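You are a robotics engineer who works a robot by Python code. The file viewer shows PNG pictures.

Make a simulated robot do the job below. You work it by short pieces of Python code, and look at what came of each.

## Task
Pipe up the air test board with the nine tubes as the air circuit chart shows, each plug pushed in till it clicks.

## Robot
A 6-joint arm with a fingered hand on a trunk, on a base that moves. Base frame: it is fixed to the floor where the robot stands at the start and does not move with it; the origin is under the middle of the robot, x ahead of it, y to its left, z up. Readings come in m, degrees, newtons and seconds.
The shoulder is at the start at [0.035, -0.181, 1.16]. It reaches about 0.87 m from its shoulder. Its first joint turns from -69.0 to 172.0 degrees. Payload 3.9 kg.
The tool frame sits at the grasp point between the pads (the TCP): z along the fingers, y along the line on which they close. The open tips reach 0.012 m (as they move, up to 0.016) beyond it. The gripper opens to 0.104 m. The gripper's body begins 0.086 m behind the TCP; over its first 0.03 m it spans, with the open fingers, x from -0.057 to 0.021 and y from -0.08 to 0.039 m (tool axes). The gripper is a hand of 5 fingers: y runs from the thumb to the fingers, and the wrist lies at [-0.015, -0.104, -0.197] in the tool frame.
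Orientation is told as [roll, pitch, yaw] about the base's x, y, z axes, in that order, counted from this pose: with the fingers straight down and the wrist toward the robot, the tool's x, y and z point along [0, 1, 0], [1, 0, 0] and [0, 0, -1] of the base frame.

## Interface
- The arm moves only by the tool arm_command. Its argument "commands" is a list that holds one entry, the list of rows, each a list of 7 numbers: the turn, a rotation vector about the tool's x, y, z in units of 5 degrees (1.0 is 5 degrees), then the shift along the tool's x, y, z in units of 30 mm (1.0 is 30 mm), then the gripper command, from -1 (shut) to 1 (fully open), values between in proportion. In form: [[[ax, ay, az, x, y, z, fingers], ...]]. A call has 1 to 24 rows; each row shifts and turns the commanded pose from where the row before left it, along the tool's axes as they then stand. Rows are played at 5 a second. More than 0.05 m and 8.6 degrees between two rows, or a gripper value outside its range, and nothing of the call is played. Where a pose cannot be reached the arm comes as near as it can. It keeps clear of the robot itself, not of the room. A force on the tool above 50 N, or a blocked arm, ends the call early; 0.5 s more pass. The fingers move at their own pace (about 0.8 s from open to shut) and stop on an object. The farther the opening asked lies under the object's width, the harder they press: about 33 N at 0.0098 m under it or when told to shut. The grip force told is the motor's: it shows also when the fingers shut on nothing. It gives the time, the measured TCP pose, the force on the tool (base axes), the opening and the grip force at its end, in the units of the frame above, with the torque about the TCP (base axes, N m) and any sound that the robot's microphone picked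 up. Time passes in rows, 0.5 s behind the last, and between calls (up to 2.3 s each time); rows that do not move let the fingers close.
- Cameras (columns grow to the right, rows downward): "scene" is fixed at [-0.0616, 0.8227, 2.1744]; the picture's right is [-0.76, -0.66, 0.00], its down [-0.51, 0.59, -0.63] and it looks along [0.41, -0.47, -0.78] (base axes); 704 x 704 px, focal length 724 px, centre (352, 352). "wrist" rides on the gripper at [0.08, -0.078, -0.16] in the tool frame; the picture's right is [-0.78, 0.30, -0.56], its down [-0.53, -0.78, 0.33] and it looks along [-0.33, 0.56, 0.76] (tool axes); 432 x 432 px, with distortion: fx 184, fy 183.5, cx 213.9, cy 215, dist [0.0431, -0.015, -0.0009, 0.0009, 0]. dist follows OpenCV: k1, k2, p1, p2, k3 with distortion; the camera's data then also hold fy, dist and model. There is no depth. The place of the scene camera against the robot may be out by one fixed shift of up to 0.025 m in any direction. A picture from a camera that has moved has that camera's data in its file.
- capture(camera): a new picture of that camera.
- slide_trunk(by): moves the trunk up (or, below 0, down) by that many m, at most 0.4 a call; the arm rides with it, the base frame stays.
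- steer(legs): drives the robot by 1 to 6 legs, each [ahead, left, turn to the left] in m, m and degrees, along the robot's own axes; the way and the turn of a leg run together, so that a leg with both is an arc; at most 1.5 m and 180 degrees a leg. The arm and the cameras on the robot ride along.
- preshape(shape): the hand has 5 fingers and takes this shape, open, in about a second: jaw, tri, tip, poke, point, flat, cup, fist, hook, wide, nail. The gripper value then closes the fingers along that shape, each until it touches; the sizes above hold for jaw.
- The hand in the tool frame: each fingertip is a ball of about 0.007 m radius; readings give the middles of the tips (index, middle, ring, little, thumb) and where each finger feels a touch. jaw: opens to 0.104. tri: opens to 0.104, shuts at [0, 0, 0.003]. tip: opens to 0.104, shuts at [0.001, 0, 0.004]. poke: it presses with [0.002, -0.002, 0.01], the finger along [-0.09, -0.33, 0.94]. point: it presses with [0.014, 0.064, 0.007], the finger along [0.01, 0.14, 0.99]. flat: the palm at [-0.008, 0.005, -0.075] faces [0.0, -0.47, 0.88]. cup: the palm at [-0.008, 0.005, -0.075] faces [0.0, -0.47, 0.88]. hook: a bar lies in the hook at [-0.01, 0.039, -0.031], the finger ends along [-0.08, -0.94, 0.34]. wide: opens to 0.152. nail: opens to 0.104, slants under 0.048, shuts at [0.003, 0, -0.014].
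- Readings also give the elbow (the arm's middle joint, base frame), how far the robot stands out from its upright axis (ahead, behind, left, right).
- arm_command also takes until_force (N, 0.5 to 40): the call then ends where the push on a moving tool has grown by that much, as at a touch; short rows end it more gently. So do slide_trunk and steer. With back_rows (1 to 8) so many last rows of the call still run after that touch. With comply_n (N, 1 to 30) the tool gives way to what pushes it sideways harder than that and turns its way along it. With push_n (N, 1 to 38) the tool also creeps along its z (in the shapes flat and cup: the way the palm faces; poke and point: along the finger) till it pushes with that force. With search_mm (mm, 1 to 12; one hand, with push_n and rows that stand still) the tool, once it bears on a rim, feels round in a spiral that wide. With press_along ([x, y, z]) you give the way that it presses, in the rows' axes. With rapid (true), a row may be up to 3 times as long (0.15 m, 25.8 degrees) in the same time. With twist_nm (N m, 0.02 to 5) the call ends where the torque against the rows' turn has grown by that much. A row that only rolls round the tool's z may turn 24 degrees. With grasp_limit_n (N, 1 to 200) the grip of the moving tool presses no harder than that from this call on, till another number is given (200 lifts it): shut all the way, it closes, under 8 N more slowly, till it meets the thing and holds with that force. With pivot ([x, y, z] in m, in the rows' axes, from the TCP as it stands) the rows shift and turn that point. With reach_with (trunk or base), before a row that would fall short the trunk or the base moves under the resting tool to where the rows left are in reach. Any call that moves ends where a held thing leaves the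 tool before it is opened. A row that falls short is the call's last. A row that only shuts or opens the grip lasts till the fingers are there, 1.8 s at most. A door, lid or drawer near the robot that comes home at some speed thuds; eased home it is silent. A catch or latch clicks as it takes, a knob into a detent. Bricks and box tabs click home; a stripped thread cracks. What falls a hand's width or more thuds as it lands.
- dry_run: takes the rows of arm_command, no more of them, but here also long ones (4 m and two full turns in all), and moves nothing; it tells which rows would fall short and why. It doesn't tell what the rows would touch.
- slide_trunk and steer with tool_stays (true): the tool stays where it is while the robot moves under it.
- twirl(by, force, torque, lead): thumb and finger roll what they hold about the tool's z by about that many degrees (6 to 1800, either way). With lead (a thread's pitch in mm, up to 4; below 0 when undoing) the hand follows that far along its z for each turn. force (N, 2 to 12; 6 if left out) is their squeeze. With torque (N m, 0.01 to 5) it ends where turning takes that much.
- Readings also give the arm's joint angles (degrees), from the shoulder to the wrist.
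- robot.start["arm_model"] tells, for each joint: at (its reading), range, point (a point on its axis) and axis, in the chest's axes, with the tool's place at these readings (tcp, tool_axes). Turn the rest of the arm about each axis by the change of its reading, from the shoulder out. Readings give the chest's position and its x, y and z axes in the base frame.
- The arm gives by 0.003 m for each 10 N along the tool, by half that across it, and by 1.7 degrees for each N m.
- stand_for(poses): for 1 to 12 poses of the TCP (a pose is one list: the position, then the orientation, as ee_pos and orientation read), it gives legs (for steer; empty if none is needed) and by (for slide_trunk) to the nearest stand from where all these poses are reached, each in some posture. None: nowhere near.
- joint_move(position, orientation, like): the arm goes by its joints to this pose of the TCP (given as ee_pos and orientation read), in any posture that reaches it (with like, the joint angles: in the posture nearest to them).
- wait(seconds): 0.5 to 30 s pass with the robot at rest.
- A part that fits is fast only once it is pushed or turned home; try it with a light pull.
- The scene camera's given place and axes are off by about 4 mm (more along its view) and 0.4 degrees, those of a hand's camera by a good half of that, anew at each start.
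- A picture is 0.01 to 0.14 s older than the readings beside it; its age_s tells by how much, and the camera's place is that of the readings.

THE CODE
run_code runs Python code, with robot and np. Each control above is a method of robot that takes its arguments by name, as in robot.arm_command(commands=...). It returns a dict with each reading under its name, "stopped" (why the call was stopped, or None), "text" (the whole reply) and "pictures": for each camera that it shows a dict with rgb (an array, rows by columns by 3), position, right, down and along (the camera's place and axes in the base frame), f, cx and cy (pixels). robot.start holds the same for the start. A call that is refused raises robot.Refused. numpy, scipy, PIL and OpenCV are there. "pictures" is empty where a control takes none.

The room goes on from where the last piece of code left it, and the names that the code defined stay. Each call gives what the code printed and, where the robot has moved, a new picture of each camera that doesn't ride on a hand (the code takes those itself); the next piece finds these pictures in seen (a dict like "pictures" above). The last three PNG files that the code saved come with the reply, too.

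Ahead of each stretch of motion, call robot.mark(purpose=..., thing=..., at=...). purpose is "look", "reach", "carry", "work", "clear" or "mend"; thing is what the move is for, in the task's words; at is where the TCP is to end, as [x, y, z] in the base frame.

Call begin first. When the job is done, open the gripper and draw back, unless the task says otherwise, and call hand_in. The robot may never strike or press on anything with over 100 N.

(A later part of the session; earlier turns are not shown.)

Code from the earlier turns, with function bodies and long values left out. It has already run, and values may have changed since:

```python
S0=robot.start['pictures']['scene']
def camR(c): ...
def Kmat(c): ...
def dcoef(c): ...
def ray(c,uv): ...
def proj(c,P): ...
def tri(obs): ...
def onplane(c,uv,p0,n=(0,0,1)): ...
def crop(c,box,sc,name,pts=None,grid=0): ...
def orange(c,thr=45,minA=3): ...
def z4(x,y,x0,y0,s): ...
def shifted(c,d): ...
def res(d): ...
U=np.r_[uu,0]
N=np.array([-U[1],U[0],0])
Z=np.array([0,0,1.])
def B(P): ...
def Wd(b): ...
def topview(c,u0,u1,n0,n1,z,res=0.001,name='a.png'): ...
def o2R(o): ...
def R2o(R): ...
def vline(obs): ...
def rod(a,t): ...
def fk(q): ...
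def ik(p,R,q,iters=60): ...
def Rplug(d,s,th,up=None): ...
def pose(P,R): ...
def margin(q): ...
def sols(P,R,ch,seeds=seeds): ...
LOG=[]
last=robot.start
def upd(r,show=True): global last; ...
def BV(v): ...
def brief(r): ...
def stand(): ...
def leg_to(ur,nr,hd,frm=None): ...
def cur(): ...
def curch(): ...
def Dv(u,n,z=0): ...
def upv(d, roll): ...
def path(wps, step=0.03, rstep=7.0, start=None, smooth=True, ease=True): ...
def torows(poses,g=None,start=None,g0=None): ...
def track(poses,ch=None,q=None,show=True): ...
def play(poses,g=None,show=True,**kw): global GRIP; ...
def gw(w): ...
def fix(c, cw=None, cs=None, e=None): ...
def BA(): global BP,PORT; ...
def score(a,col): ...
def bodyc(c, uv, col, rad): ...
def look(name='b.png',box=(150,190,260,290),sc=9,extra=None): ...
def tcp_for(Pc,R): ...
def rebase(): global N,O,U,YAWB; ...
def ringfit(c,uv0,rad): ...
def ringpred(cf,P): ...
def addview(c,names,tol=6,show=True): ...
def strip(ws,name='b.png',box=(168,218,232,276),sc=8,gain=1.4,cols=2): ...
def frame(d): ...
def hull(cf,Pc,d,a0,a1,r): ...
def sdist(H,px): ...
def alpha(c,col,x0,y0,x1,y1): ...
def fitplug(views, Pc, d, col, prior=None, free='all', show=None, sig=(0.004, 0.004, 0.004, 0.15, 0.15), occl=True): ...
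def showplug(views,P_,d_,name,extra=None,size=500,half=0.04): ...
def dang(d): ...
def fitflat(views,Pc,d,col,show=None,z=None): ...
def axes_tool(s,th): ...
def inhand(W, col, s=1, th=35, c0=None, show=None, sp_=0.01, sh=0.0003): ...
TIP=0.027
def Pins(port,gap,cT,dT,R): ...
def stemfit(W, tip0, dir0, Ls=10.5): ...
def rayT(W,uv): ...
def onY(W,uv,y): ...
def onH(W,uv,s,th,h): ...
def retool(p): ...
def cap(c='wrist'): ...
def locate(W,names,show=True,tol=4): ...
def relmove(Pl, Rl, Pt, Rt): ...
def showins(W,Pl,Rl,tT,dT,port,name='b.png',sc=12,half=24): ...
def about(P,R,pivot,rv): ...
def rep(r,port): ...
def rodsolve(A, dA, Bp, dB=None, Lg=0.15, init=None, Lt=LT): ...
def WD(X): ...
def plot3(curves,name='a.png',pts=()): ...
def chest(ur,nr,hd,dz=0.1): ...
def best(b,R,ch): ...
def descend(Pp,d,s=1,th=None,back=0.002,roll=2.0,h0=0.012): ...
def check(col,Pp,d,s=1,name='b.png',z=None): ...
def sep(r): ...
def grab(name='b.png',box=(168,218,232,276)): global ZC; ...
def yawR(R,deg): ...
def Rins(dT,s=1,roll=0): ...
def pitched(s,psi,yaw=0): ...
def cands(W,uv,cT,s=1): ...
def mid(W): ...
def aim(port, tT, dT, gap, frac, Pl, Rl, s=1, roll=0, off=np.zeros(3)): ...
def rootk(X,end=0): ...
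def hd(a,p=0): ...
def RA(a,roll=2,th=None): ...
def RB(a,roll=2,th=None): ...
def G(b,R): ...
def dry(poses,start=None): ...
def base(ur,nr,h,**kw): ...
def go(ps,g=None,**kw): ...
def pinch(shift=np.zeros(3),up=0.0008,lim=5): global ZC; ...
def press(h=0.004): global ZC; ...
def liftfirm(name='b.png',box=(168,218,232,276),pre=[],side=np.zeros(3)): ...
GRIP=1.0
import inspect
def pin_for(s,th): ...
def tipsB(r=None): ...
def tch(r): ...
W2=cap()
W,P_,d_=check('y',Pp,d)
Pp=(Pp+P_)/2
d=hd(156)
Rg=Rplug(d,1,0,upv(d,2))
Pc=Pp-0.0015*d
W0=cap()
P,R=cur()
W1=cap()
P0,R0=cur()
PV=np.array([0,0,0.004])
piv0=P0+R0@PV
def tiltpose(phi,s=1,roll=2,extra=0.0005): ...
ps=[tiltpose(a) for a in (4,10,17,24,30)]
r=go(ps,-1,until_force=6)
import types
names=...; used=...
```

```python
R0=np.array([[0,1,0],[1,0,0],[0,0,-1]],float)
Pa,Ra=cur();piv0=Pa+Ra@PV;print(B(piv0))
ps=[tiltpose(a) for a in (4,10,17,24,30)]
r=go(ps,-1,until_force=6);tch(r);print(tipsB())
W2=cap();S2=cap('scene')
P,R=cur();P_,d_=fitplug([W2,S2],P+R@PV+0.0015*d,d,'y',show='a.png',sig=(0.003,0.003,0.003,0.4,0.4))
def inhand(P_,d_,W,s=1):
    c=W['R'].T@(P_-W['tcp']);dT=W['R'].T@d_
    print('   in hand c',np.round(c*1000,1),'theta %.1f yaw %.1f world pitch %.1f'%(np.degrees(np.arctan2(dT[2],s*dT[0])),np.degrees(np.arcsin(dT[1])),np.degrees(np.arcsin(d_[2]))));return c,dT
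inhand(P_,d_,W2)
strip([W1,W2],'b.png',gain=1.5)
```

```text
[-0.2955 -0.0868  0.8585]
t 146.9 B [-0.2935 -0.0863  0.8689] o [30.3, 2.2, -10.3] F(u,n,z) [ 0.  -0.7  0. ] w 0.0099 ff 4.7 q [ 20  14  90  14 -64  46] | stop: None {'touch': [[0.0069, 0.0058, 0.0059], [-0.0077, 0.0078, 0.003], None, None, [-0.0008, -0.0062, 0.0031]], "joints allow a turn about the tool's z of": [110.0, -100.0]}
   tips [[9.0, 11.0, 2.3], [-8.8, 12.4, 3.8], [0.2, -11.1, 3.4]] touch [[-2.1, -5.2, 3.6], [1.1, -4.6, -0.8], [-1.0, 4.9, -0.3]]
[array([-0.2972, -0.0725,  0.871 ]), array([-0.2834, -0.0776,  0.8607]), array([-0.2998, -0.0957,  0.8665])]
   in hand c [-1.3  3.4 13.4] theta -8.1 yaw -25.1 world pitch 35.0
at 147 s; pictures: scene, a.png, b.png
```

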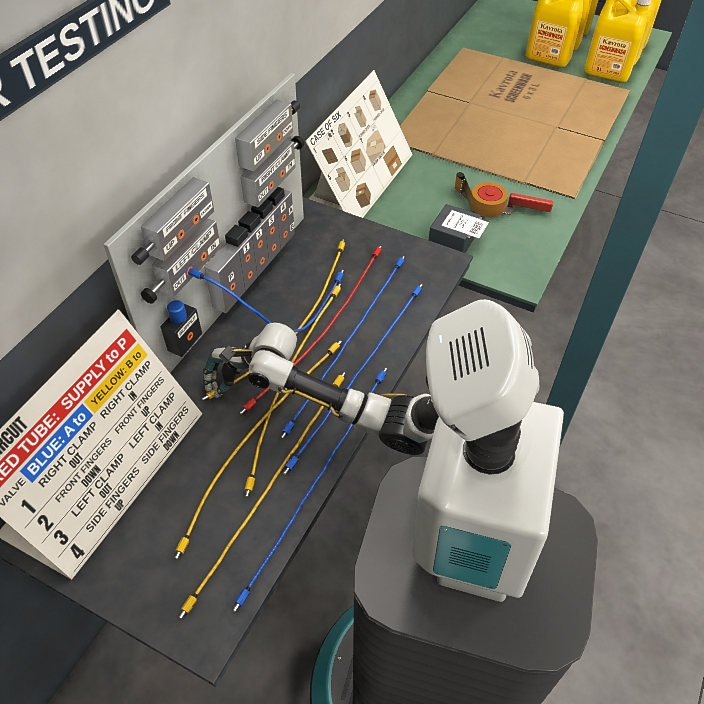

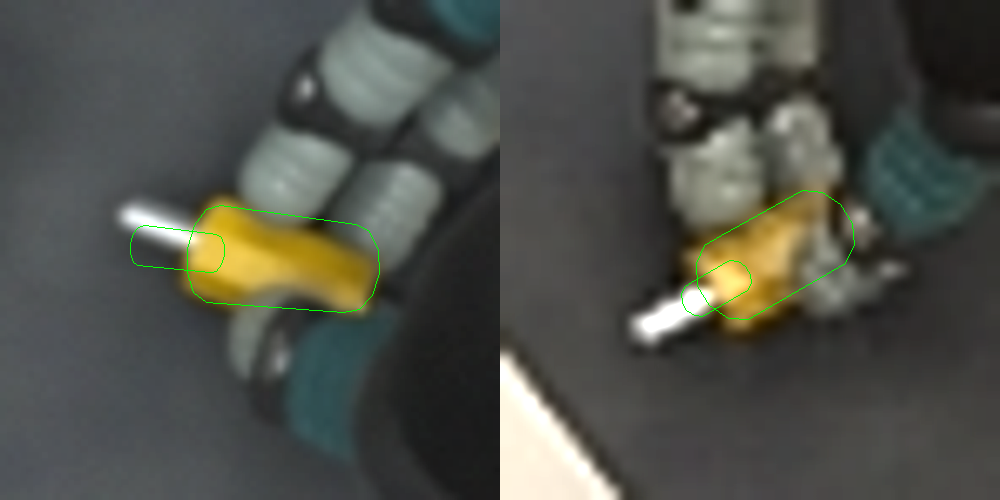

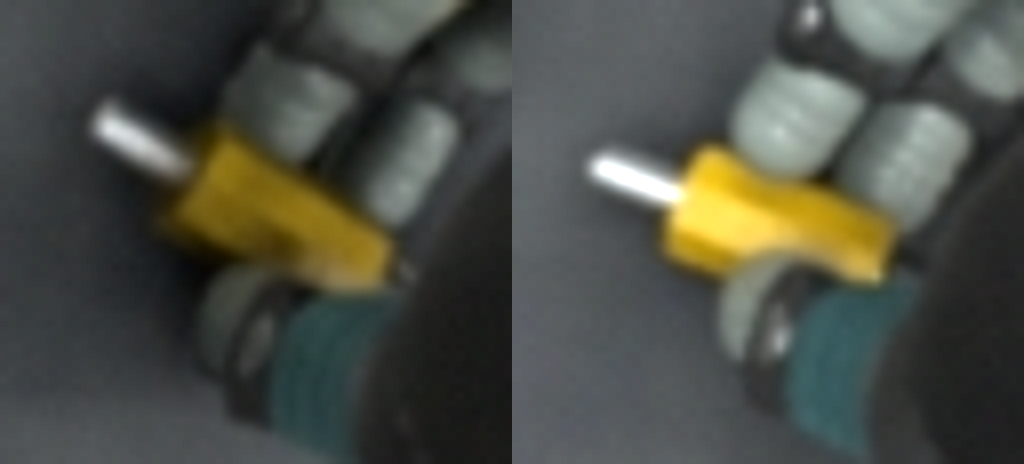

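```python
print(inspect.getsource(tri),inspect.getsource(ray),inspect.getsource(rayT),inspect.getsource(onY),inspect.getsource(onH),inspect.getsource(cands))
tipw,angw=stemfit(W2,(177.5,238.5),(1,.35));print(tipw,angw)
Sf=fix(S2);uv=proj(Sf,P+0.027*d)[0];print(uv)
crop(Sf,(int(uv[0])-12,int(uv[1])-20,int(uv[0])+24,int(uv[1])+10),24,'a.png',grid=2)
```

```text
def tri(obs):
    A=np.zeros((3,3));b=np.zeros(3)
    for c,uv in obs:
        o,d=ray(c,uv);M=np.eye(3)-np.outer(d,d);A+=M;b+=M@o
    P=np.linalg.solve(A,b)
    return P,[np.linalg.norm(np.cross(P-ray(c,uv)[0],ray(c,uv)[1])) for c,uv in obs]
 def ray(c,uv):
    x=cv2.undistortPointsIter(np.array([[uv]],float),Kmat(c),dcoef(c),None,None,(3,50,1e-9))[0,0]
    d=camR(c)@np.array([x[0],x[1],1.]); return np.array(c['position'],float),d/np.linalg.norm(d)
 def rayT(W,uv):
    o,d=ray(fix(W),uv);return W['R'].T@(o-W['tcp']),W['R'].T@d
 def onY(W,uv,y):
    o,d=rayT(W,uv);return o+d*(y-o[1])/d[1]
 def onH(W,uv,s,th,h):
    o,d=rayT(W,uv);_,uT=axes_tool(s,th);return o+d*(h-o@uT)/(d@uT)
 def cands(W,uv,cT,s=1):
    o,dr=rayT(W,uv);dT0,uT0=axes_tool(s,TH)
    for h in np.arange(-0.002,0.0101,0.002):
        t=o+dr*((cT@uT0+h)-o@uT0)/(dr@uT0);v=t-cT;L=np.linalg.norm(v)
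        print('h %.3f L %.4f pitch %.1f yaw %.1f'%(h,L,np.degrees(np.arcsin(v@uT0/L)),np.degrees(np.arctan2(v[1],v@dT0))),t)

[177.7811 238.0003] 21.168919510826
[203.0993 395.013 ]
at 147 s; pictures: a.png
```

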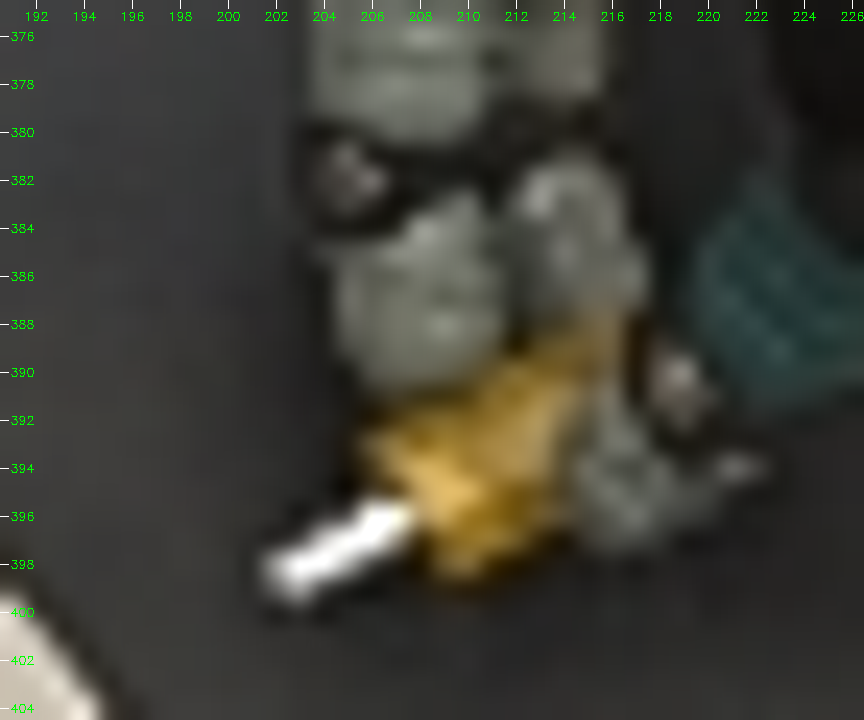

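```python
def stem3d(W,S,tipw,angw,tips_,angs,s=1):
    Wf=fix(W);Sf=fix(S)
    T,res=tri([(Wf,tipw),(Sf,tips_)]);ns=[]
    for c,t,a in ((Wf,tipw,angw),(Sf,tips_,angs)):
        a=np.radians(a);ns.append(np.cross(ray(c,t)[1],ray(c,np.array(t)+5*np.array([np.cos(a),np.sin(a)]))[1]))
    dd=np.cross(*ns);dd/=np.linalg.norm(dd)
    if dd@(T-W['tcp'])<0: dd=-dd
    print('tip',B(T),'tool',np.round(W['R'].T@(T-W['tcp'])*1000,1),'res',np.round(np.array(res)*1000,1));inhand(T-TIP*dd,dd,W,s);return T,dd
tips_,angs=stemfit(S2,(201.7,398.6),(1,-.5),Ls=6.5);print(tips_,angs)
T,dd=stem3d(W2,S2,tipw,angw,tips_,angs)
for y in (-.003,-.001,0,.001,.003):
    t=onY(W2,tipw,y);print(y,np.round(t*1000,1),B(W2['tcp']+W2['R']@t),proj(Sf,W2['tcp']+W2['R']@t))
```

```text
[202.3162 398.7162] -29.935374389444856
tip [-0.3215 -0.0734  0.8578] tool [23.5  1.2 24.2] res [0.1 0.1]
   in hand c [ 2.3 -1.8  7.7] theta 37.9 yaw 6.5 world pitch -8.2
-0.003 [26.2 -3.  14.4] [-0.3208 -0.0779  0.8678] [[203.471  396.6191]]
-0.001 [25. -1. 19.] [-0.3212 -0.0758  0.8632] [[202.9093 397.5893]]
0 [24.3  0.  21.2] [-0.3213 -0.0747  0.8608] [[202.6295 398.0726]]
0.001 [23.7  1.  23.5] [-0.3215 -0.0736  0.8585] [[202.3504 398.5546]]
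0.003 [22.4  3.  28.1] [-0.3218 -0.0715  0.8539] [[201.7943 399.515 ]]
at 147 s; pictures: none, as the robot has not moved
```

```python
P,R=cur()
r=play([(P+0.002*Z,R),(P+0.004*Z,R)],-1,grasp_limit_n=14,show=False);print(r['grip_width'],r['finger_force'],BV(r['wrist_force']));tch(r);W3=cap();print(stemfit(W3,tipw,(1,.35)))
P,R=cur()
r=play([(P,R)]*2,-1,grasp_limit_n=22,show=False);print(r['grip_width'],r['finger_force'],BV(r['wrist_force']));tch(r);W4=cap();print(stemfit(W4,tipw,(1,.35)))
strip([W2,W3,W4],'b.png',cols=3,sc=7,gain=1.2)
```

```text
0.0089 14.0 [ 0.3885 -0.0952  1.2   ]
   tips [[8.0, 8.4, 1.9], [-8.8, 12.4, 3.8], [1.3, -9.2, 2.1]] touch [[-2.3, -1.3, 4.7], [1.6, -3.4, -0.4], [-1.7, 3.6, 0.7]]
(array([179.3005, 238.1997]), np.float64(18.59089830771992))
0.0081 15.3 [-0.4104 -0.4142  0.3   ]
   tips [[8.3, 7.8, 2.7], [-8.8, 12.4, 3.8], [1.3, -9.2, 2.1]] touch [[-2.9, -1.1, 4.4], [0.7, -2.7, 0.3], [-1.2, 4.2, 1.1]]
(array([179.5871, 238.8958]), np.float64(15.30986715096618))
at 149 s; pictures: scene, b.png
```

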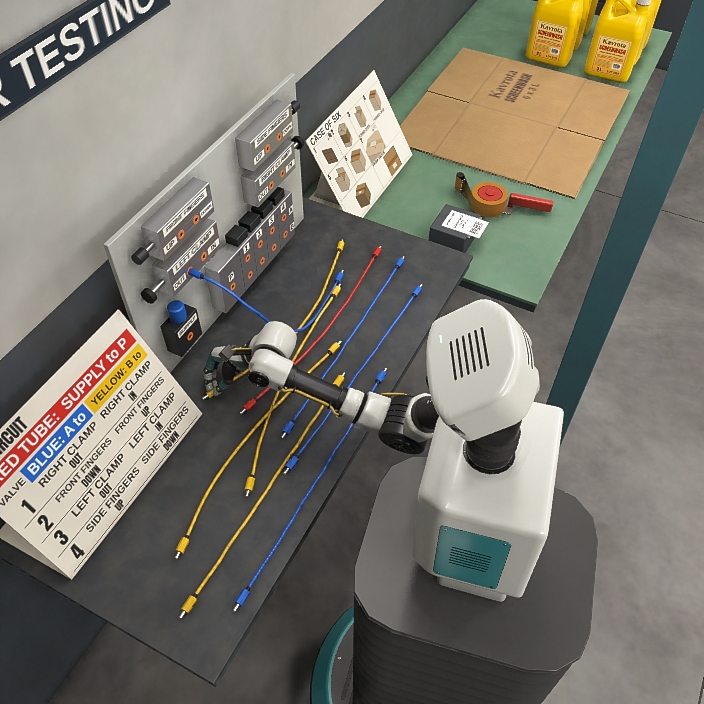

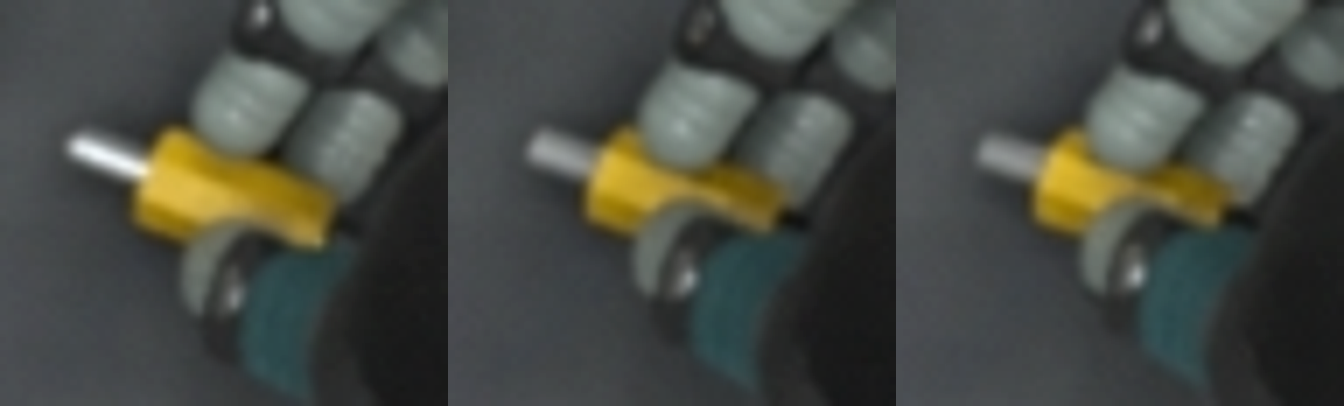

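```python
for r_ in LOG:
    if 'ee_pos' in r_ and (44<r_['clock']<76 or 81<r_['clock']<99 or 113<r_['clock']<124):
        R=o2R(r_['orientation'])
        print('t%.1f'%r_['clock'],np.round(B(r_['ee_pos']),3),np.round(r_['orientation']).astype(int),'w%.1f ff%.0f'%(r_['grip_width']*1000,r_['finger_force']),'F',np.round(BV(r_['wrist_force']),1),'M',np.round(BV(r_['moment']),2),np.round(np.array(r_['fingertips'][0])*1000,1),np.round(np.array(r_['fingertips'][4])*1000,1),(r_['stopped'] or '')[:45],r_.get('heard',''))
```

```text
t44.6 [-0.265 -0.127  0.862] [35  2 14] w28.2 ff0 F [-0.2 -0.7  0.4] M [ 0.    0.   -0.02] [-0.4 21.6  4. ] [ -0.4 -22.1   3.2] stopped in row 4: the force on the tool chang 
t46.3 [-0.265 -0.127  0.862] [35  2 14] w12.0 ff6 F [-0.2  0.1  0.7] M [-0.03 -0.    0.02] [ 1.5 12.   4. ] [ -0.3 -13.3   2.1]  
t47.3 [-0.267 -0.128  0.873] [35  2 14] w12.0 ff6 F [-0.3 -0.9  0.2] M [-0.02 -0.03  0.  ] [ 1.5 12.   4. ] [ -0.3 -13.3   2.1]  
t48.0 [-0.267 -0.128  0.873] [35  2 14] w11.1 ff14 F [-0.2 -0.   0. ] M [-0.01 -0.02  0.02] [ 1.5 12.   4. ] [  1.7 -12.9   2.4]  
t49.0 [-0.267 -0.128  0.873] [35  2 14] w11.4 ff14 F [ 0.8 -0.2 -1.1] M [-0.01 -0.01  0.03] [ 0.7 11.8  3.9] [  0.2 -13.1   2.5]  
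t49.8 [-0.267 -0.128  0.873] [35  2 14] w9.0 ff33 F [ 0.3  0.7 -0.9] M [-0.03  0.01 -0.04] [ 0.7 11.8  3.9] [  1.2 -10.9   2.5]  
t50.8 [-0.267 -0.128  0.873] [35  2 14] w9.0 ff34 F [ 0.2 -0.4  0.1] M [ 0.01 -0.    0.02] [ 0.7 11.8  3.9] [  1.2 -10.9   2.5]  
t52.8 [-0.244 -0.12   0.907] [ 35   1 -17] w8.9 ff34 F [-0.7 -0.6 -0.2] M [0.01 0.02 0.03] [ 0.7 11.8  3.9] [  1.2 -10.9   2.5]  
t54.8 [-0.221 -0.102  0.949] [ 35   0 -49] w8.9 ff33 F [0.2 0.1 0.2] M [0.03 0.01 0.01] [ 0.7 11.8  3.9] [  0.1 -10.6   2.4]  
t59.5 [-0.196 -0.042  1.114] [ 34   0 -78] w9.2 ff34 F [-0.2  0.7  0.1] M [ 0.05 -0.   -0.01] [ 0.7 11.8  3.9] [  0.8 -11.3   2. ]  
t62.0 [-0.195 -0.035  1.114] [ 31   0 -76] w9.2 ff33 F [-0.8 -0.8  0.2] M [0.08 0.   0.02] [ 0.7 11.8  3.9] [  2.6 -12.1   1.7]  
t63.8 [-0.195 -0.028  1.112] [ 30   0 -74] w9.0 ff33 F [-0.6  0.  -1. ] M [0.04 0.02 0.01] [ 0.7 11.8  3.9] [  1.4 -11.1   1.5] stopped in row 6: the force on the tool chang 
t65.5 [-0.195 -0.023  1.113] [ 29   0 -75] w10.6 ff33 F [ 0.9 -6.7  0.7] M [-0.02  0.   -0.06] [ 1.3 12.6  3.2] [-4.1 -7.7  0.6] stopped in row 5: the force on the tool chang 
t66.4 [-0.199 -0.021  1.113] [ 29   0 -82] w10.6 ff33 F [ 0.7 -6.1 -1.3] M [-0.01 -0.02  0.01] [ 1.3 12.6  3.2] [-1.9 -9.1  0.9]  
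t68.1 [-0.2   -0.019  1.115] [ 29   0 -83] w10.1 ff34 F [ 1.4 -7.   0.5] M [-0.05  0.   -0.02] [ 1.3 12.6  3.2] [-1.9 -9.5  2.3] stopped in row 5: the force on the tool chang 
t70.2 [-0.199 -0.018  1.114] [ 29   0 -83] w10.3 ff33 F [  0.3 -10.6   1.4] M [-0.02 -0.01  0.06] [ 1.3 12.6  3.2] [-0.6 -8.3  2.5] stopped in row 8: the force on the tool chang 
t71.7 [-0.199 -0.015  1.114] [ 30   0 -79] w10.4 ff34 F [ -0.7 -12.8  -0.1] M [-0.05 -0.04  0.02] [ 1.3 12.6  3.2] [ 2.2 -8.7  2. ]  snap
t73.3 [-0.2   -0.017  1.113] [ 30   0 -78] w10.4 ff33 F [-0.   4.9  1.8] M [ 0.02 -0.    0.16] [ 1.3 12.6  3.2] [ 4.7 -9.1  1.5]  
t75.7 [-0.169 -0.111  1.203] [ 35   0 -59] w31.1 ff0 F [ 0.6 -0.7  0.6] M [-0.02 -0.01  0.01] [-0.3 23.3  4. ] [ -0.4 -22.8   2.8]  
t82.4 [-0.239 -0.088  0.862] [45  2 19] w27.0 ff0 F [-0.  -0.6  1.7] M [ 0.06 -0.01  0.02] [ 0.  20.5  4.8] [  0.  -22.5   3.1] stopped in row 6: the force on the tool chang 
t83.9 [-0.238 -0.088  0.862] [45  2 19] w9.0 ff3 F [ 0.9 -0.3  0.8] M [0.   0.02 0.03] [ 0.7 11.7  3.8] [  0.2 -13.9   3.8]  
t84.7 [-0.239 -0.089  0.873] [45  2 19] w8.7 ff3 F [ 0.6  0.4 -0.3] M [ 0.01 -0.    0.02] [ 0.7 11.7  3.8] [  0.2 -13.9   3.8]  
t85.5 [-0.239 -0.09   0.873] [45  2 19] w8.5 ff14 F [ 1.   0.1 -0.1] M [0.03 0.04 0.01] [ 1.  10.5  4.7] [ -0.1 -12.3   3. ]  
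t86.5 [-0.239 -0.09   0.873] [45  2 19] w8.5 ff15 F [ 0.1 -0.3  0.6] M [0.   0.   0.01] [ 1.  10.5  4.7] [ -0.1 -12.3   3. ]  
t88.7 [-0.125 -0.074  1.02 ] [ 45   2 -16] w8.5 ff15 F [ 0.1 -0.8  0. ] M [0.   0.01 0.02] [ 1.  10.5  4.7] [ -0.1 -12.3   3. ]  
t93.9 [-0.144 -0.037  1.114] [ 43   0 -76] w7.1 ff14 F [-0.   1.2  0.5] M [ 0.01 -0.01  0.02] [ 6.5 10.4  4.3] [ -1.7 -11.7   3.3]  
t95.9 [-0.141 -0.034  1.111] [ 39  -1 -89] w7.8 ff26 F [-0.2 -0.7  0.9] M [-0.03  0.01 -0.03] [4.2 3.2 1.8] [ 8.  -4.3  0.7]  
t98.5 [-0.275 -0.112  1.122] [ 45   2 -47] w29.3 ff0 F [-0.7 -0.4  0.4] M [ 0.    0.02 -0.04] [-0.5 21.7  4.3] [  0.4 -22.5   2.2]  
t114.4 [-0.285 -0.03   0.863] [ 45   1 -24] w25.6 ff0 F [0.4 0.  1.9] M [0.02 0.   0.01] [-0.3 19.5  3.4] [ -0.5 -20.8   2.9] stopped in row 3: the force on the tool chang 
t115.7 [-0.284 -0.03   0.863] [ 45   1 -24] w12.2 ff5 F [-0.6  1.1  0.3] M [-0.    0.03  0.01] [ 1.4 13.3  3.9] [  0.2 -13.3   3.4]  
t116.5 [-0.284 -0.029  0.862] [ 45   1 -23] w10.8 ff5 F [0.9 0.8 3.5] M [ 0.03  0.   -0.01] [ 1.4 13.3  3.9] [  0.5 -13.    2.4]  
t117.4 [-0.285 -0.036  0.874] [ 45   2 -24] w10.7 ff5 F [ 0.2 -0.5  0.8] M [-0.03 -0.02  0.02] [ 1.4 13.3  3.9] [ -0.4 -12.7   3.6]  
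t118.5 [-0.284 -0.036  0.874] [ 45   2 -24] w9.0 ff32 F [0.4 0.3 0.9] M [-0.    0.04  0.01] [ 1.8 11.8  4.3] [-3.3 -9.5  1.6]  
t119.6 [-0.289 -0.072  0.899] [ 45   1 -30] w8.6 ff33 F [ 0.  -0.4 -0.2] M [ 0.03  0.   -0.01] [ 1.7 13.5  4.2] [  0.2 -10.4   1.6]
at 149 s; pictures: none, as the robot has not moved
```

```python
for r_ in LOG:
    if 'ee_pos' in r_ and (119<r_['clock']<134 or 15<r_['clock']<33 or 107<r_['clock']<113):
        print('t%.1f'%r_['clock'],np.round(B(r_['ee_pos']),3),np.round(r_['orientation']).astype(int),'w%.1f ff%.0f'%(r_['grip_width']*1000,r_['finger_force']),'F',np.round(BV(r_['wrist_force']),1),'M',np.round(BV(r_['moment']),2),np.round(np.array(r_['fingertips'][0])*1000,1),np.round(np.array(r_['fingertips'][4])*1000,1),(r_['stopped'] or '')[:60],r_.get('heard',''))
print([r_['fingertips'] for r_ in LOG if r_.get('shape')=='tip'][0])
S=cap('scene');Sf=fix(S);P,R=cur()
crop(Sf,(185,320,305,420),10,'a.png',pts=proj(Sf,P+np.array(last['fingertips'])@R.T))
crop(fix(S0),(0,0,704,704),1.5,'b.png')
```

```text
t17.1 [-0.231 -0.041  0.864] [35 -3  2] w30.1 ff0 F [0.1 0.8 1.6] M [0. 0. 0.] [-0.6 21.5  4.5] [  0.5 -23.    2.7] stopped in row 8: the force on the tool changed by as much a 
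t18.6 [-0.231 -0.04   0.866] [35 -3  2] w12.5 ff33 F [0.4 1.1 8.6] M [ 0.16  0.15 -0.09] [2.5 8.1 2.5] [  1.3 -10.6   0.9]  
t20.1 [-0.232 -0.053  0.902] [35 -3  2] w0.0 ff12 F [-0.4 -0.1  1. ] M [-0.01 -0.02 -0.02] [1.  6.3 5.2] [ 0.2 -6.3  3.6] stopped in row 5: the held thing left the tool; the commande 
t22.6 [-0.233 -0.05   0.862] [35  0  6] w22.7 ff0 F [-0.1 -0.1  0.4] M [-0.   -0.02 -0.01] [ 1.9 18.5  4. ] [  0.1 -19.9   3.4] stopped in row 8: the force on the tool changed by as much a 
t24.3 [-0.235 -0.049  0.863] [35  4  6] w12.4 ff6 F [0.1 0.8 2.8] M [ 0.07  0.01 -0.02] [ 0.2 11.5  4.3] [ -0.2 -13.    2.2]  
t25.6 [-0.233 -0.049  0.891] [35  4  6] w12.6 ff4 F [-0.3  0.5  0. ] M [0.01 0.01 0.02] [ 0.2 11.5  4.3] [  0.5 -14.6   3.1]  
t27.1 [-0.233 -0.08   0.911] [35  4  6] w11.8 ff8 F [ 0.6 -0.1 -0.2] M [0.01 0.02 0.07] [ 0.2 11.5  4.3] [  0.3 -12.9   2.6]  
t30.4 [-0.204 -0.089  1.068] [ 35   1 -58] w0.2 ff7 F [ 0.  -0.4  0.9] M [0.02 0.01 0.03] [1.3 7.2 5.4] [ 0.5 -6.7  3.2] stopped in row 13: the held thing left the tool; the command thud
t32.9 [-0.278 -0.073  0.891] [29  4 -6] w26.8 ff0 F [-0.3  0.3  0.6] M [-0.02  0.05  0.03] [-0.1 19.7  4.5] [  0.  -22.    3.4]  
t108.0 [-0.283 -0.026  0.862] [ 45   2 -25] w29.8 ff0 F [ 0.6 -0.9  0.6] M [ 0.06 -0.01 -0.01] [-0.5 21.7  4.3] [  0.4 -22.5   2.2] stopped in row 8: the force on the tool changed by as much a 
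t110.7 [-0.283 -0.025  0.862] [ 45   2 -25] w10.1 ff6 F [-0.4  0.1  1.8] M [-0.   -0.01 -0.01] [ 1.2 10.8  4.5] [ -0.6 -13.6   3. ]  
t111.9 [-0.282 -0.034  0.873] [ 45   2 -25] w0.1 ff4 F [0.8 0.1 0.3] M [-0.03  0.01  0.01] [1.4 6.1 4.8] [-0.8 -8.5  3.6] stopped in row 2: the held thing left the tool; the commande 
t119.6 [-0.289 -0.072  0.899] [ 45   1 -30] w8.6 ff33 F [ 0.  -0.4 -0.2] M [ 0.03  0.   -0.01] [ 1.7 13.5  4.2] [  0.2 -10.4   1.6]  
t124.4 [-0.28  -0.12   1.025] [ 42  -6 -41] w0.0 ff0 F [-0.1 -0.6 -0.2] M [0.01 0.03 0.02] [ 3.7 -6.8 -0.5] [-7.2  4.4 -0.4] stopped in row 7: the held thing left the tool; the commande thud
t125.3 [-0.283 -0.119  1.026] [ 42  -6 -41] w94.7 ff0 F [ 0.   0.2 -0.4] M [ 0.02 -0.01  0.02] [ 6.  52.8  4.9] [  0.4 -56.3   2.6]  
t131.2 [-0.317 -0.071  0.911] [10  0 50] w27.4 ff0 F [-0.3 -0.4 -0.3] M [-0.01  0.04  0.01] [ 8.1 21.1  4.1] [  0.6 -22.1   2.9]  
t133.8 [-0.297 -0.086  0.874] [ 0  0 -7] w27.4 ff0 F [-0.7  0.8 -0.4] M [ 0.    0.   -0.02] [ 8.1 21.1  4.1] [  0.6 -22.1   2.9]  
[[-0.0002, 0.0579, 0.0022], [-0.0091, -0.0032, -0.0431], [-0.0245, -0.0066, -0.0513], [-0.0365, -0.0094, -0.0566], [-0.0004, -0.0592, 0.0016]]
at 149 s; pictures: a.png, b.png
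```

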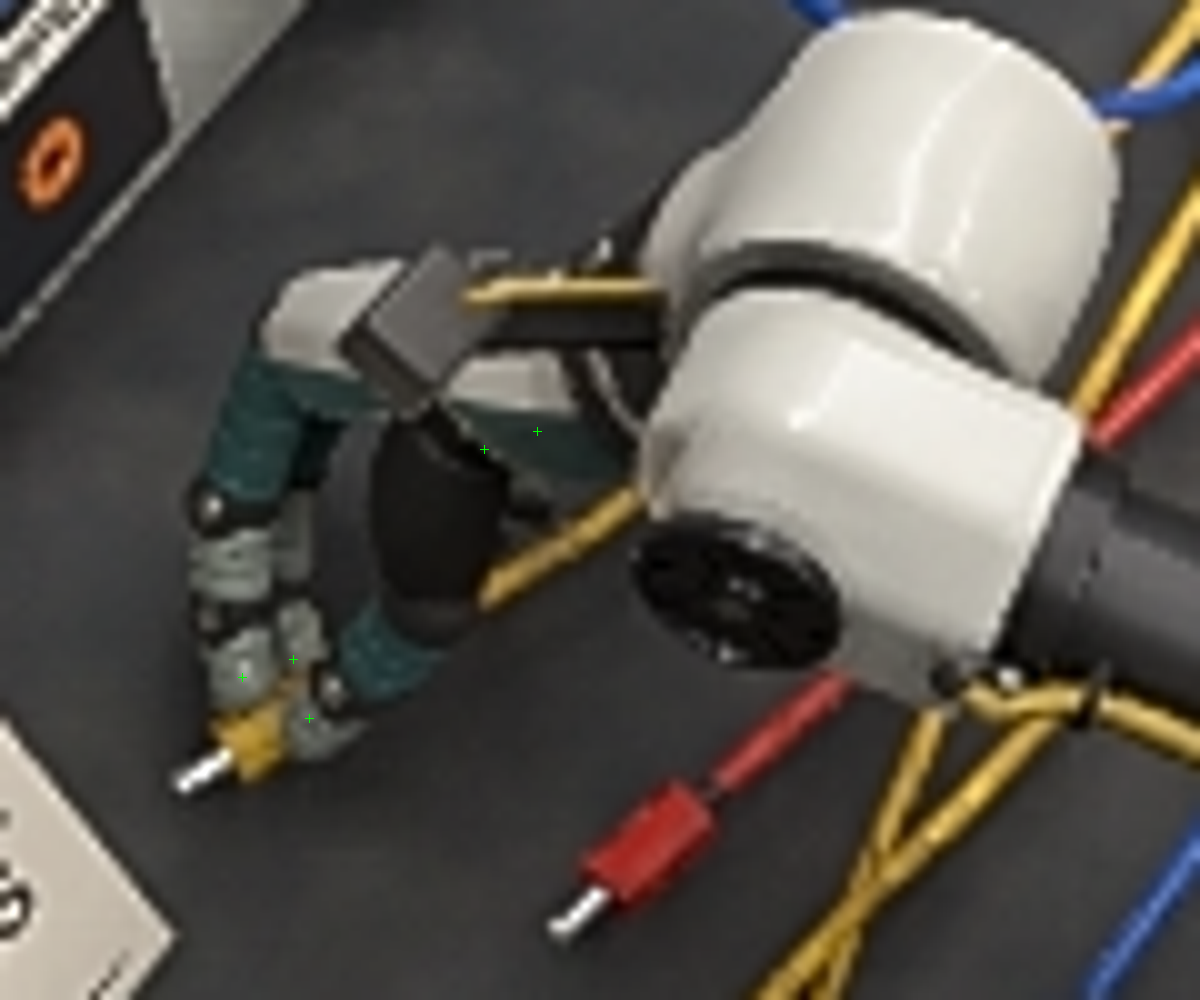

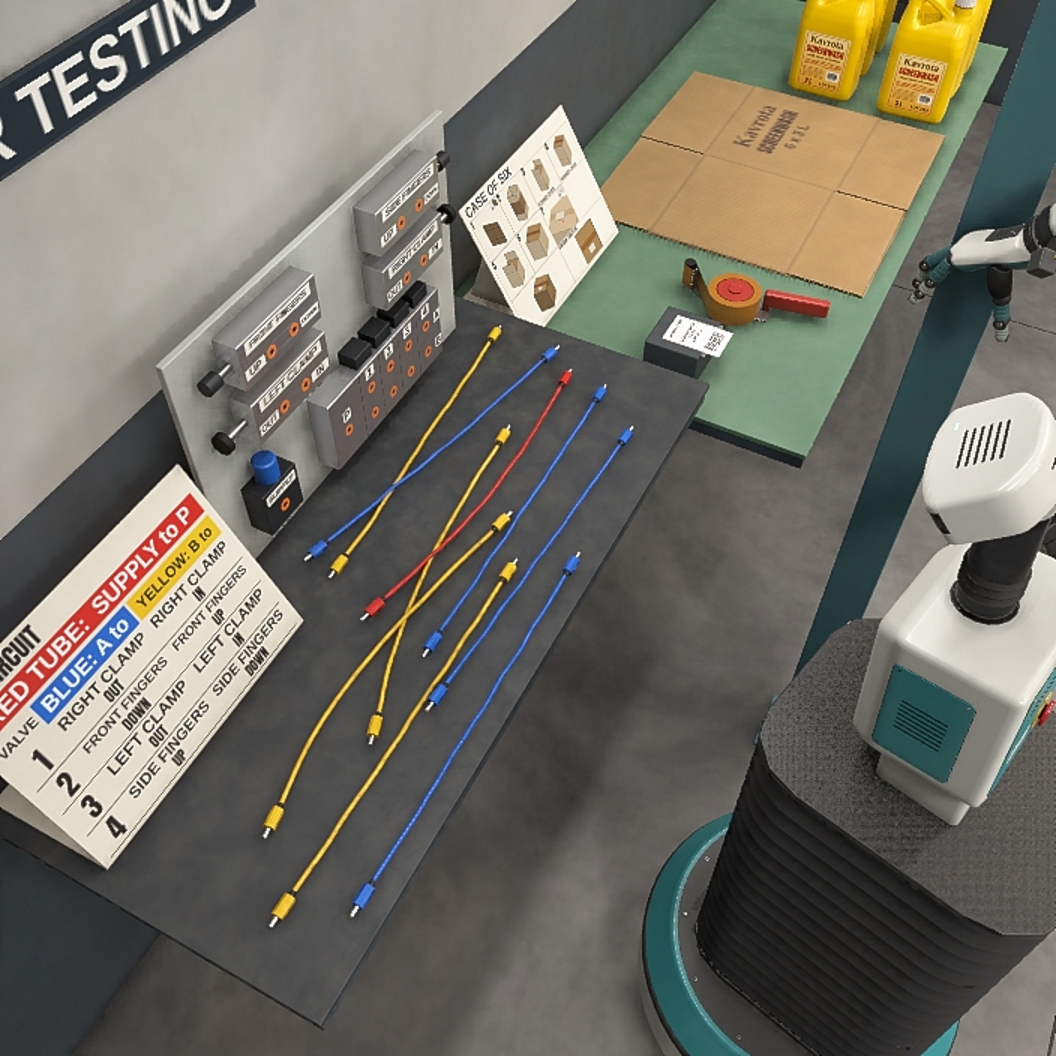

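```python
robot.mark(purpose='mend',thing='yellow tube plug',at=(Pp+0.004*Z).tolist())
P,R=cur()
r=play([(P-0.004*Z,R),(P-0.005*Z,R)],[-1,gw(0.023)],show=False);tch(r)
Rg=Rplug(d,1,0,upv(d,2));Pc=Pp-0.0015*d
ps=path([(tcp_for(Pc+0.007*Z,Rg),Rg)],step=0.01,rstep=7.5)
r=go(ps,gw(0.023),until_force=4)
W,P_,d_=check('y',Pp,d);print(B(P_),np.degrees(np.arctan2(d_@N,d_@U)))
```

```text
tips [[8.6, 12.1, 3.6], [-8.0, 16.5, 3.7], [0.8, -13.3, 1.1]] touch [None, [-3.4, -2.1, 8.3], None]
t 151.5 B [-0.2965 -0.0867  0.8684] o [-0.3, 1.6, -10.2] F(u,n,z) [-0.4 -0.1  0.1] w 0.024 ff 0.1 q [ 31   1  77 -19 -77  34] | stop: None {"joints allow a turn about the tool's z of": [70.0, -110.0]}
   plug vs pinch: fwd 0.0010 y 0.0003 up -0.0067 yaw 1.4
[-0.2977 -0.0875  0.8575] 154.57024605249873
at 151 s; pictures: scene, b.png
```

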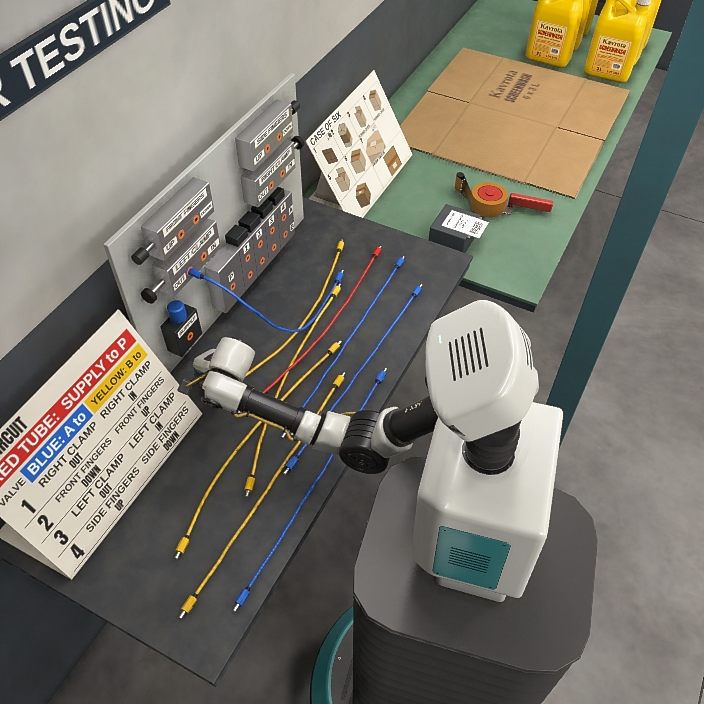

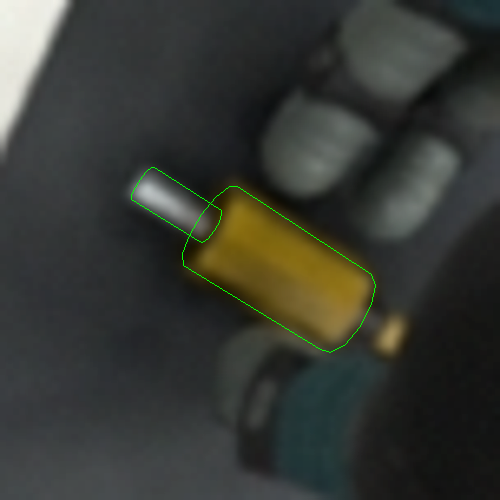

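```python
Pp=P_;d=hd(155.5)
Rg=Rplug(d,1,0,upv(d,2));Pc=Pp-0.0025*d
ps=path([(tcp_for(Pc+0.003*Z,Rg),Rg),(tcp_for(Pc-0.004*Z,Rg),Rg)],step=0.006,rstep=4,ease=False,smooth=False)
def st(r,tag=''):
    print(tag,'z %.4f w %.1f ff %.1f'%(r['ee_pos'][2],r['grip_width']*1000,r['finger_force']),'F',np.round(BV(r['wrist_force']),1),(r['stopped'] or '')[:50],r.get('heard',''));tch(r)
r=play(ps,GRIP,until_force=2.0,show=False);st(r,'touch')
P,R=cur()
r=play([(P+0.0003*Z,R)]*2,[GRIP,-1],grasp_limit_n=5,show=False);st(r,'close');Wa=cap()
Pa,Ra=cur();piv0=Pa+Ra@PV
def tiltrel(phi,s,dz):
    R=Ra@rod(np.array([0,-s,0.]),np.radians(phi));c=piv0+Z*(0.0087*np.sin(np.radians(phi))+dz);return c-R@PV,R
print(np.round((tiltrel(20,1,0)[1]).T@d,2))
```

```text
touch z 0.8623 w 23.5 ff 0.0 F [-0.7  0.3  1.5] stopped in row 2: the force on the tool changed by 
   tips [[9.3, 18.4, 4.1], [-7.6, 18.3, 3.5], [0.0, -18.7, 2.8]] touch [None, [-4.5, -2.3, 8.6], None]
close z 0.8622 w 12.3 ff 5.5 F [-0.8 -0.1  0.8]  
   tips [[9.8, 12.3, 3.8], [-8.2, 12.8, 4.0], [-0.2, -16.0, 2.7]] touch [[-1.7, -6.5, -0.2], [-2.6, -3.1, 5.6], [0.3, 8.2, -0.2]]
[ 0.94 -0.   -0.34]
at 154 s; pictures: scene
```

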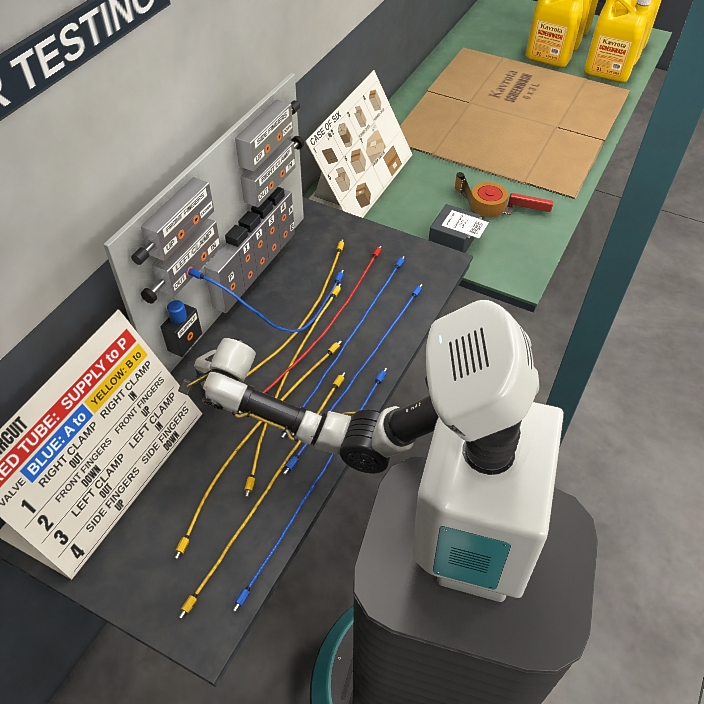

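```python
def tiltrel(phi,s,dz):
    R=Ra@rod(np.array([0,s,0.]),np.radians(phi));c=piv0+Z*(0.0087*np.sin(np.radians(phi))+dz);return c-R@PV,R
assert (tiltrel(20,1,0)[1].T@d)[2]>0.3
robot.mark(purpose='work',thing='yellow tube plug',at=(Pp+0.008*Z).tolist())
ps=[tiltrel(a,1,z) for a,z in ((0,-.0015),(7,-.0015),(14,-.001),(21,-.0005))]
r=play(ps,-1,show=False);st(r,'pivot');print(tipsB());Wb=cap();print(stemfit(Wb,(178,237),(1,.45)))
P,R=cur()
r=play([(P+0.002*Z,R),(P+0.005*Z,R)],-1,grasp_limit_n=14,show=False);st(r,'14');Wc=cap();print(stemfit(Wc,(178,237),(1,.45)))
strip([Wa,Wb,Wc],'b.png',cols=3,sc=7,gain=1.3)
```

```text
pivot z 0.8660 w 11.7 ff 4.8 F [ 0.5 -0.1  2.2]  
   tips [[9.8, 12.3, 3.8], [-9.1, 10.4, 3.5], [-0.1, -14.1, 3.2]] touch [[-1.1, -5.5, 1.1], [-1.2, -2.8, 3.3], [0.2, 6.0, -0.1]]
[array([-0.2982, -0.0736,  0.8655]), array([-0.2828, -0.0828,  0.8592]), array([-0.3004, -0.1017,  0.8634])]
(array([177.128 , 233.1433]), np.float64(29.344374800790725))
14 z 0.8691 w 9.3 ff 14.0 F [ 0.1 -0.1  0.4]  
   tips [[8.1, 11.9, 4.4], [-9.1, 10.4, 3.5], [1.9, -13.0, 2.4]] touch [[0.0, -4.2, 0.5], [-0.4, -4.5, -0.1], [-1.3, 5.3, 0.8]]
(array([176.9917, 232.7283]), np.float64(29.289820001571012))
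at 156 s; pictures: scene, b.png
```

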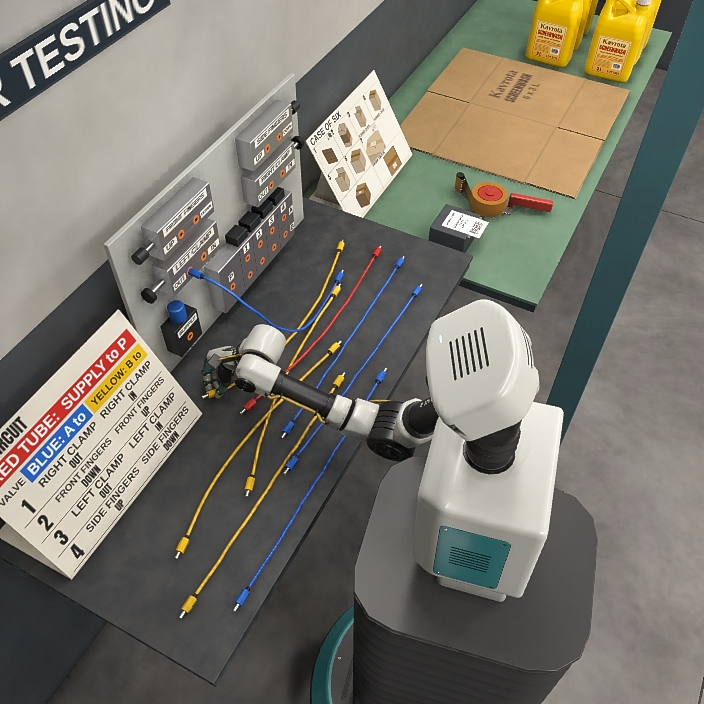

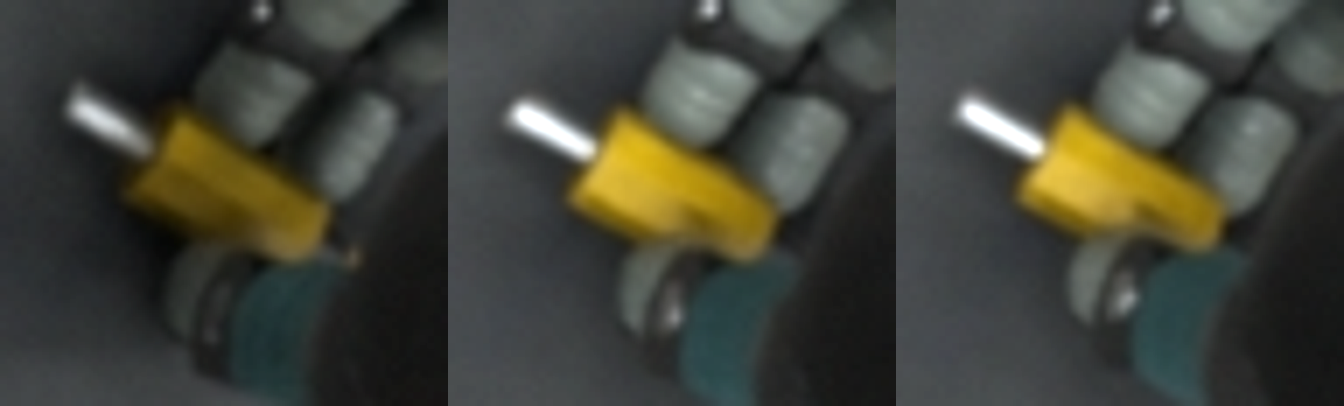

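```python
def stemS(S,W,tipw,y=0.0,back=None,show=None):
    Sf=fix(S);t=onY(W,tipw,y);Tw=W['tcp']+W['R']@t;c=W['tcp']+W['R']@PV
    a=proj(Sf,Tw)[0];b=proj(Sf,Tw+0.013*(c-Tw)/np.linalg.norm(c-Tw))[0]
    L=np.linalg.norm(b-a);tp,an=stemfit(S,a,b-a,Ls=L+0.5)
    if show: crop(Sf,(int(a[0])-14,int(a[1])-16,int(a[0])+22,int(a[1])+14),18,show,pts=[a,tp],grid=4)
    return tp,an
S=cap('scene');tipw,angw=stemfit(Wc,(177,233),(1,.55))
tp,an=stemS(S,Wc,tipw,0.002,show='a.png');print(tp,an)
T,dd=stem3d(Wc,S,tipw,angw,tp,an)
for y in (-.002,0,.002,.004):
    t=onY(Wc,tipw,y);print(y,np.round(t*1000,1),B(Wc['tcp']+Wc['R']@t))
```

```text
[202.1129 396.8305] -25.234665085409546
tip [-0.3217 -0.0745  0.8659] tool [29.3  1.7 14.8] res [0. 0.]
   in hand c [ 5.3 -3.   3.2] theta 25.8 yaw 10.1 world pitch -5.2
-0.002 [31.4 -2.   6.7] [-0.3223 -0.078   0.8744]
0 [30.3  0.  10.9] [-0.322  -0.0762  0.8699]
0.002 [29.2  2.  15.2] [-0.3217 -0.0743  0.8654]
0.004 [28.   4.  19.5] [-0.3214 -0.0724  0.861 ]
at 156 s; pictures: a.png
```

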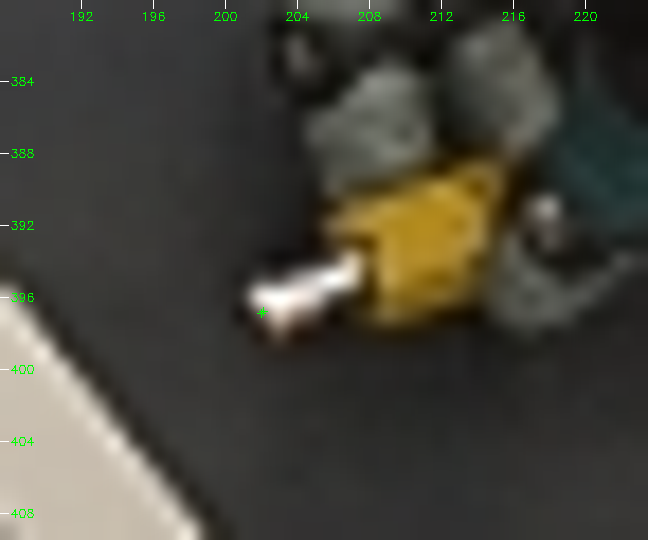

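```python
ps=[tiltrel(a,1,z) for a,z in ((21,-.0005),(25,-.001),(30,-.001))]
r=play(ps,-1,grasp_limit_n=5,show=False);st(r,'pivot');print(tipsB());Wd1=cap();print(stemfit(Wd1,(177,235),(1,.45)))
P,R=cur()
r=play([(P+0.002*Z,R),(P+0.005*Z,R)],-1,grasp_limit_n=14,show=False);st(r,'14');Wd2=cap();print(stemfit(Wd2,(177,235),(1,.45)))
strip([Wc,Wd1,Wd2],'b.png',cols=3,sc=7,gain=1.3)
```

```text
pivot z 0.8667 w 9.2 ff 5.3 F [ 0.7 -0.1  2.4]  
   tips [[7.3, 10.2, 2.4], [-8.9, 11.1, 4.5], [1.9, -13.0, 2.4]] touch [[0.2, -4.7, 4.5], [0.1, -3.3, 2.9], [-2.6, 6.0, 1.3]]
[array([-0.295 , -0.0787,  0.8679]), array([-0.283 , -0.0836,  0.8579]), array([-0.3005, -0.1018,  0.8661])]
(array([175.3983, 236.3659]), np.float64(23.461334481023123))
14 z 0.8705 w 8.0 ff 14.3 F [-0.5 -0.4  0.4]  
   tips [[9.0, 9.8, 2.8], [-8.1, 10.8, 5.6], [0.9, -11.5, 3.0]] touch [[-0.8, -5.1, 2.2], [0.3, -3.8, -1.6], [-1.3, 4.6, 0.6]]
(array([175.7086, 236.1658]), np.float64(22.60498761578201))
at 158 s; pictures: scene, b.png
```

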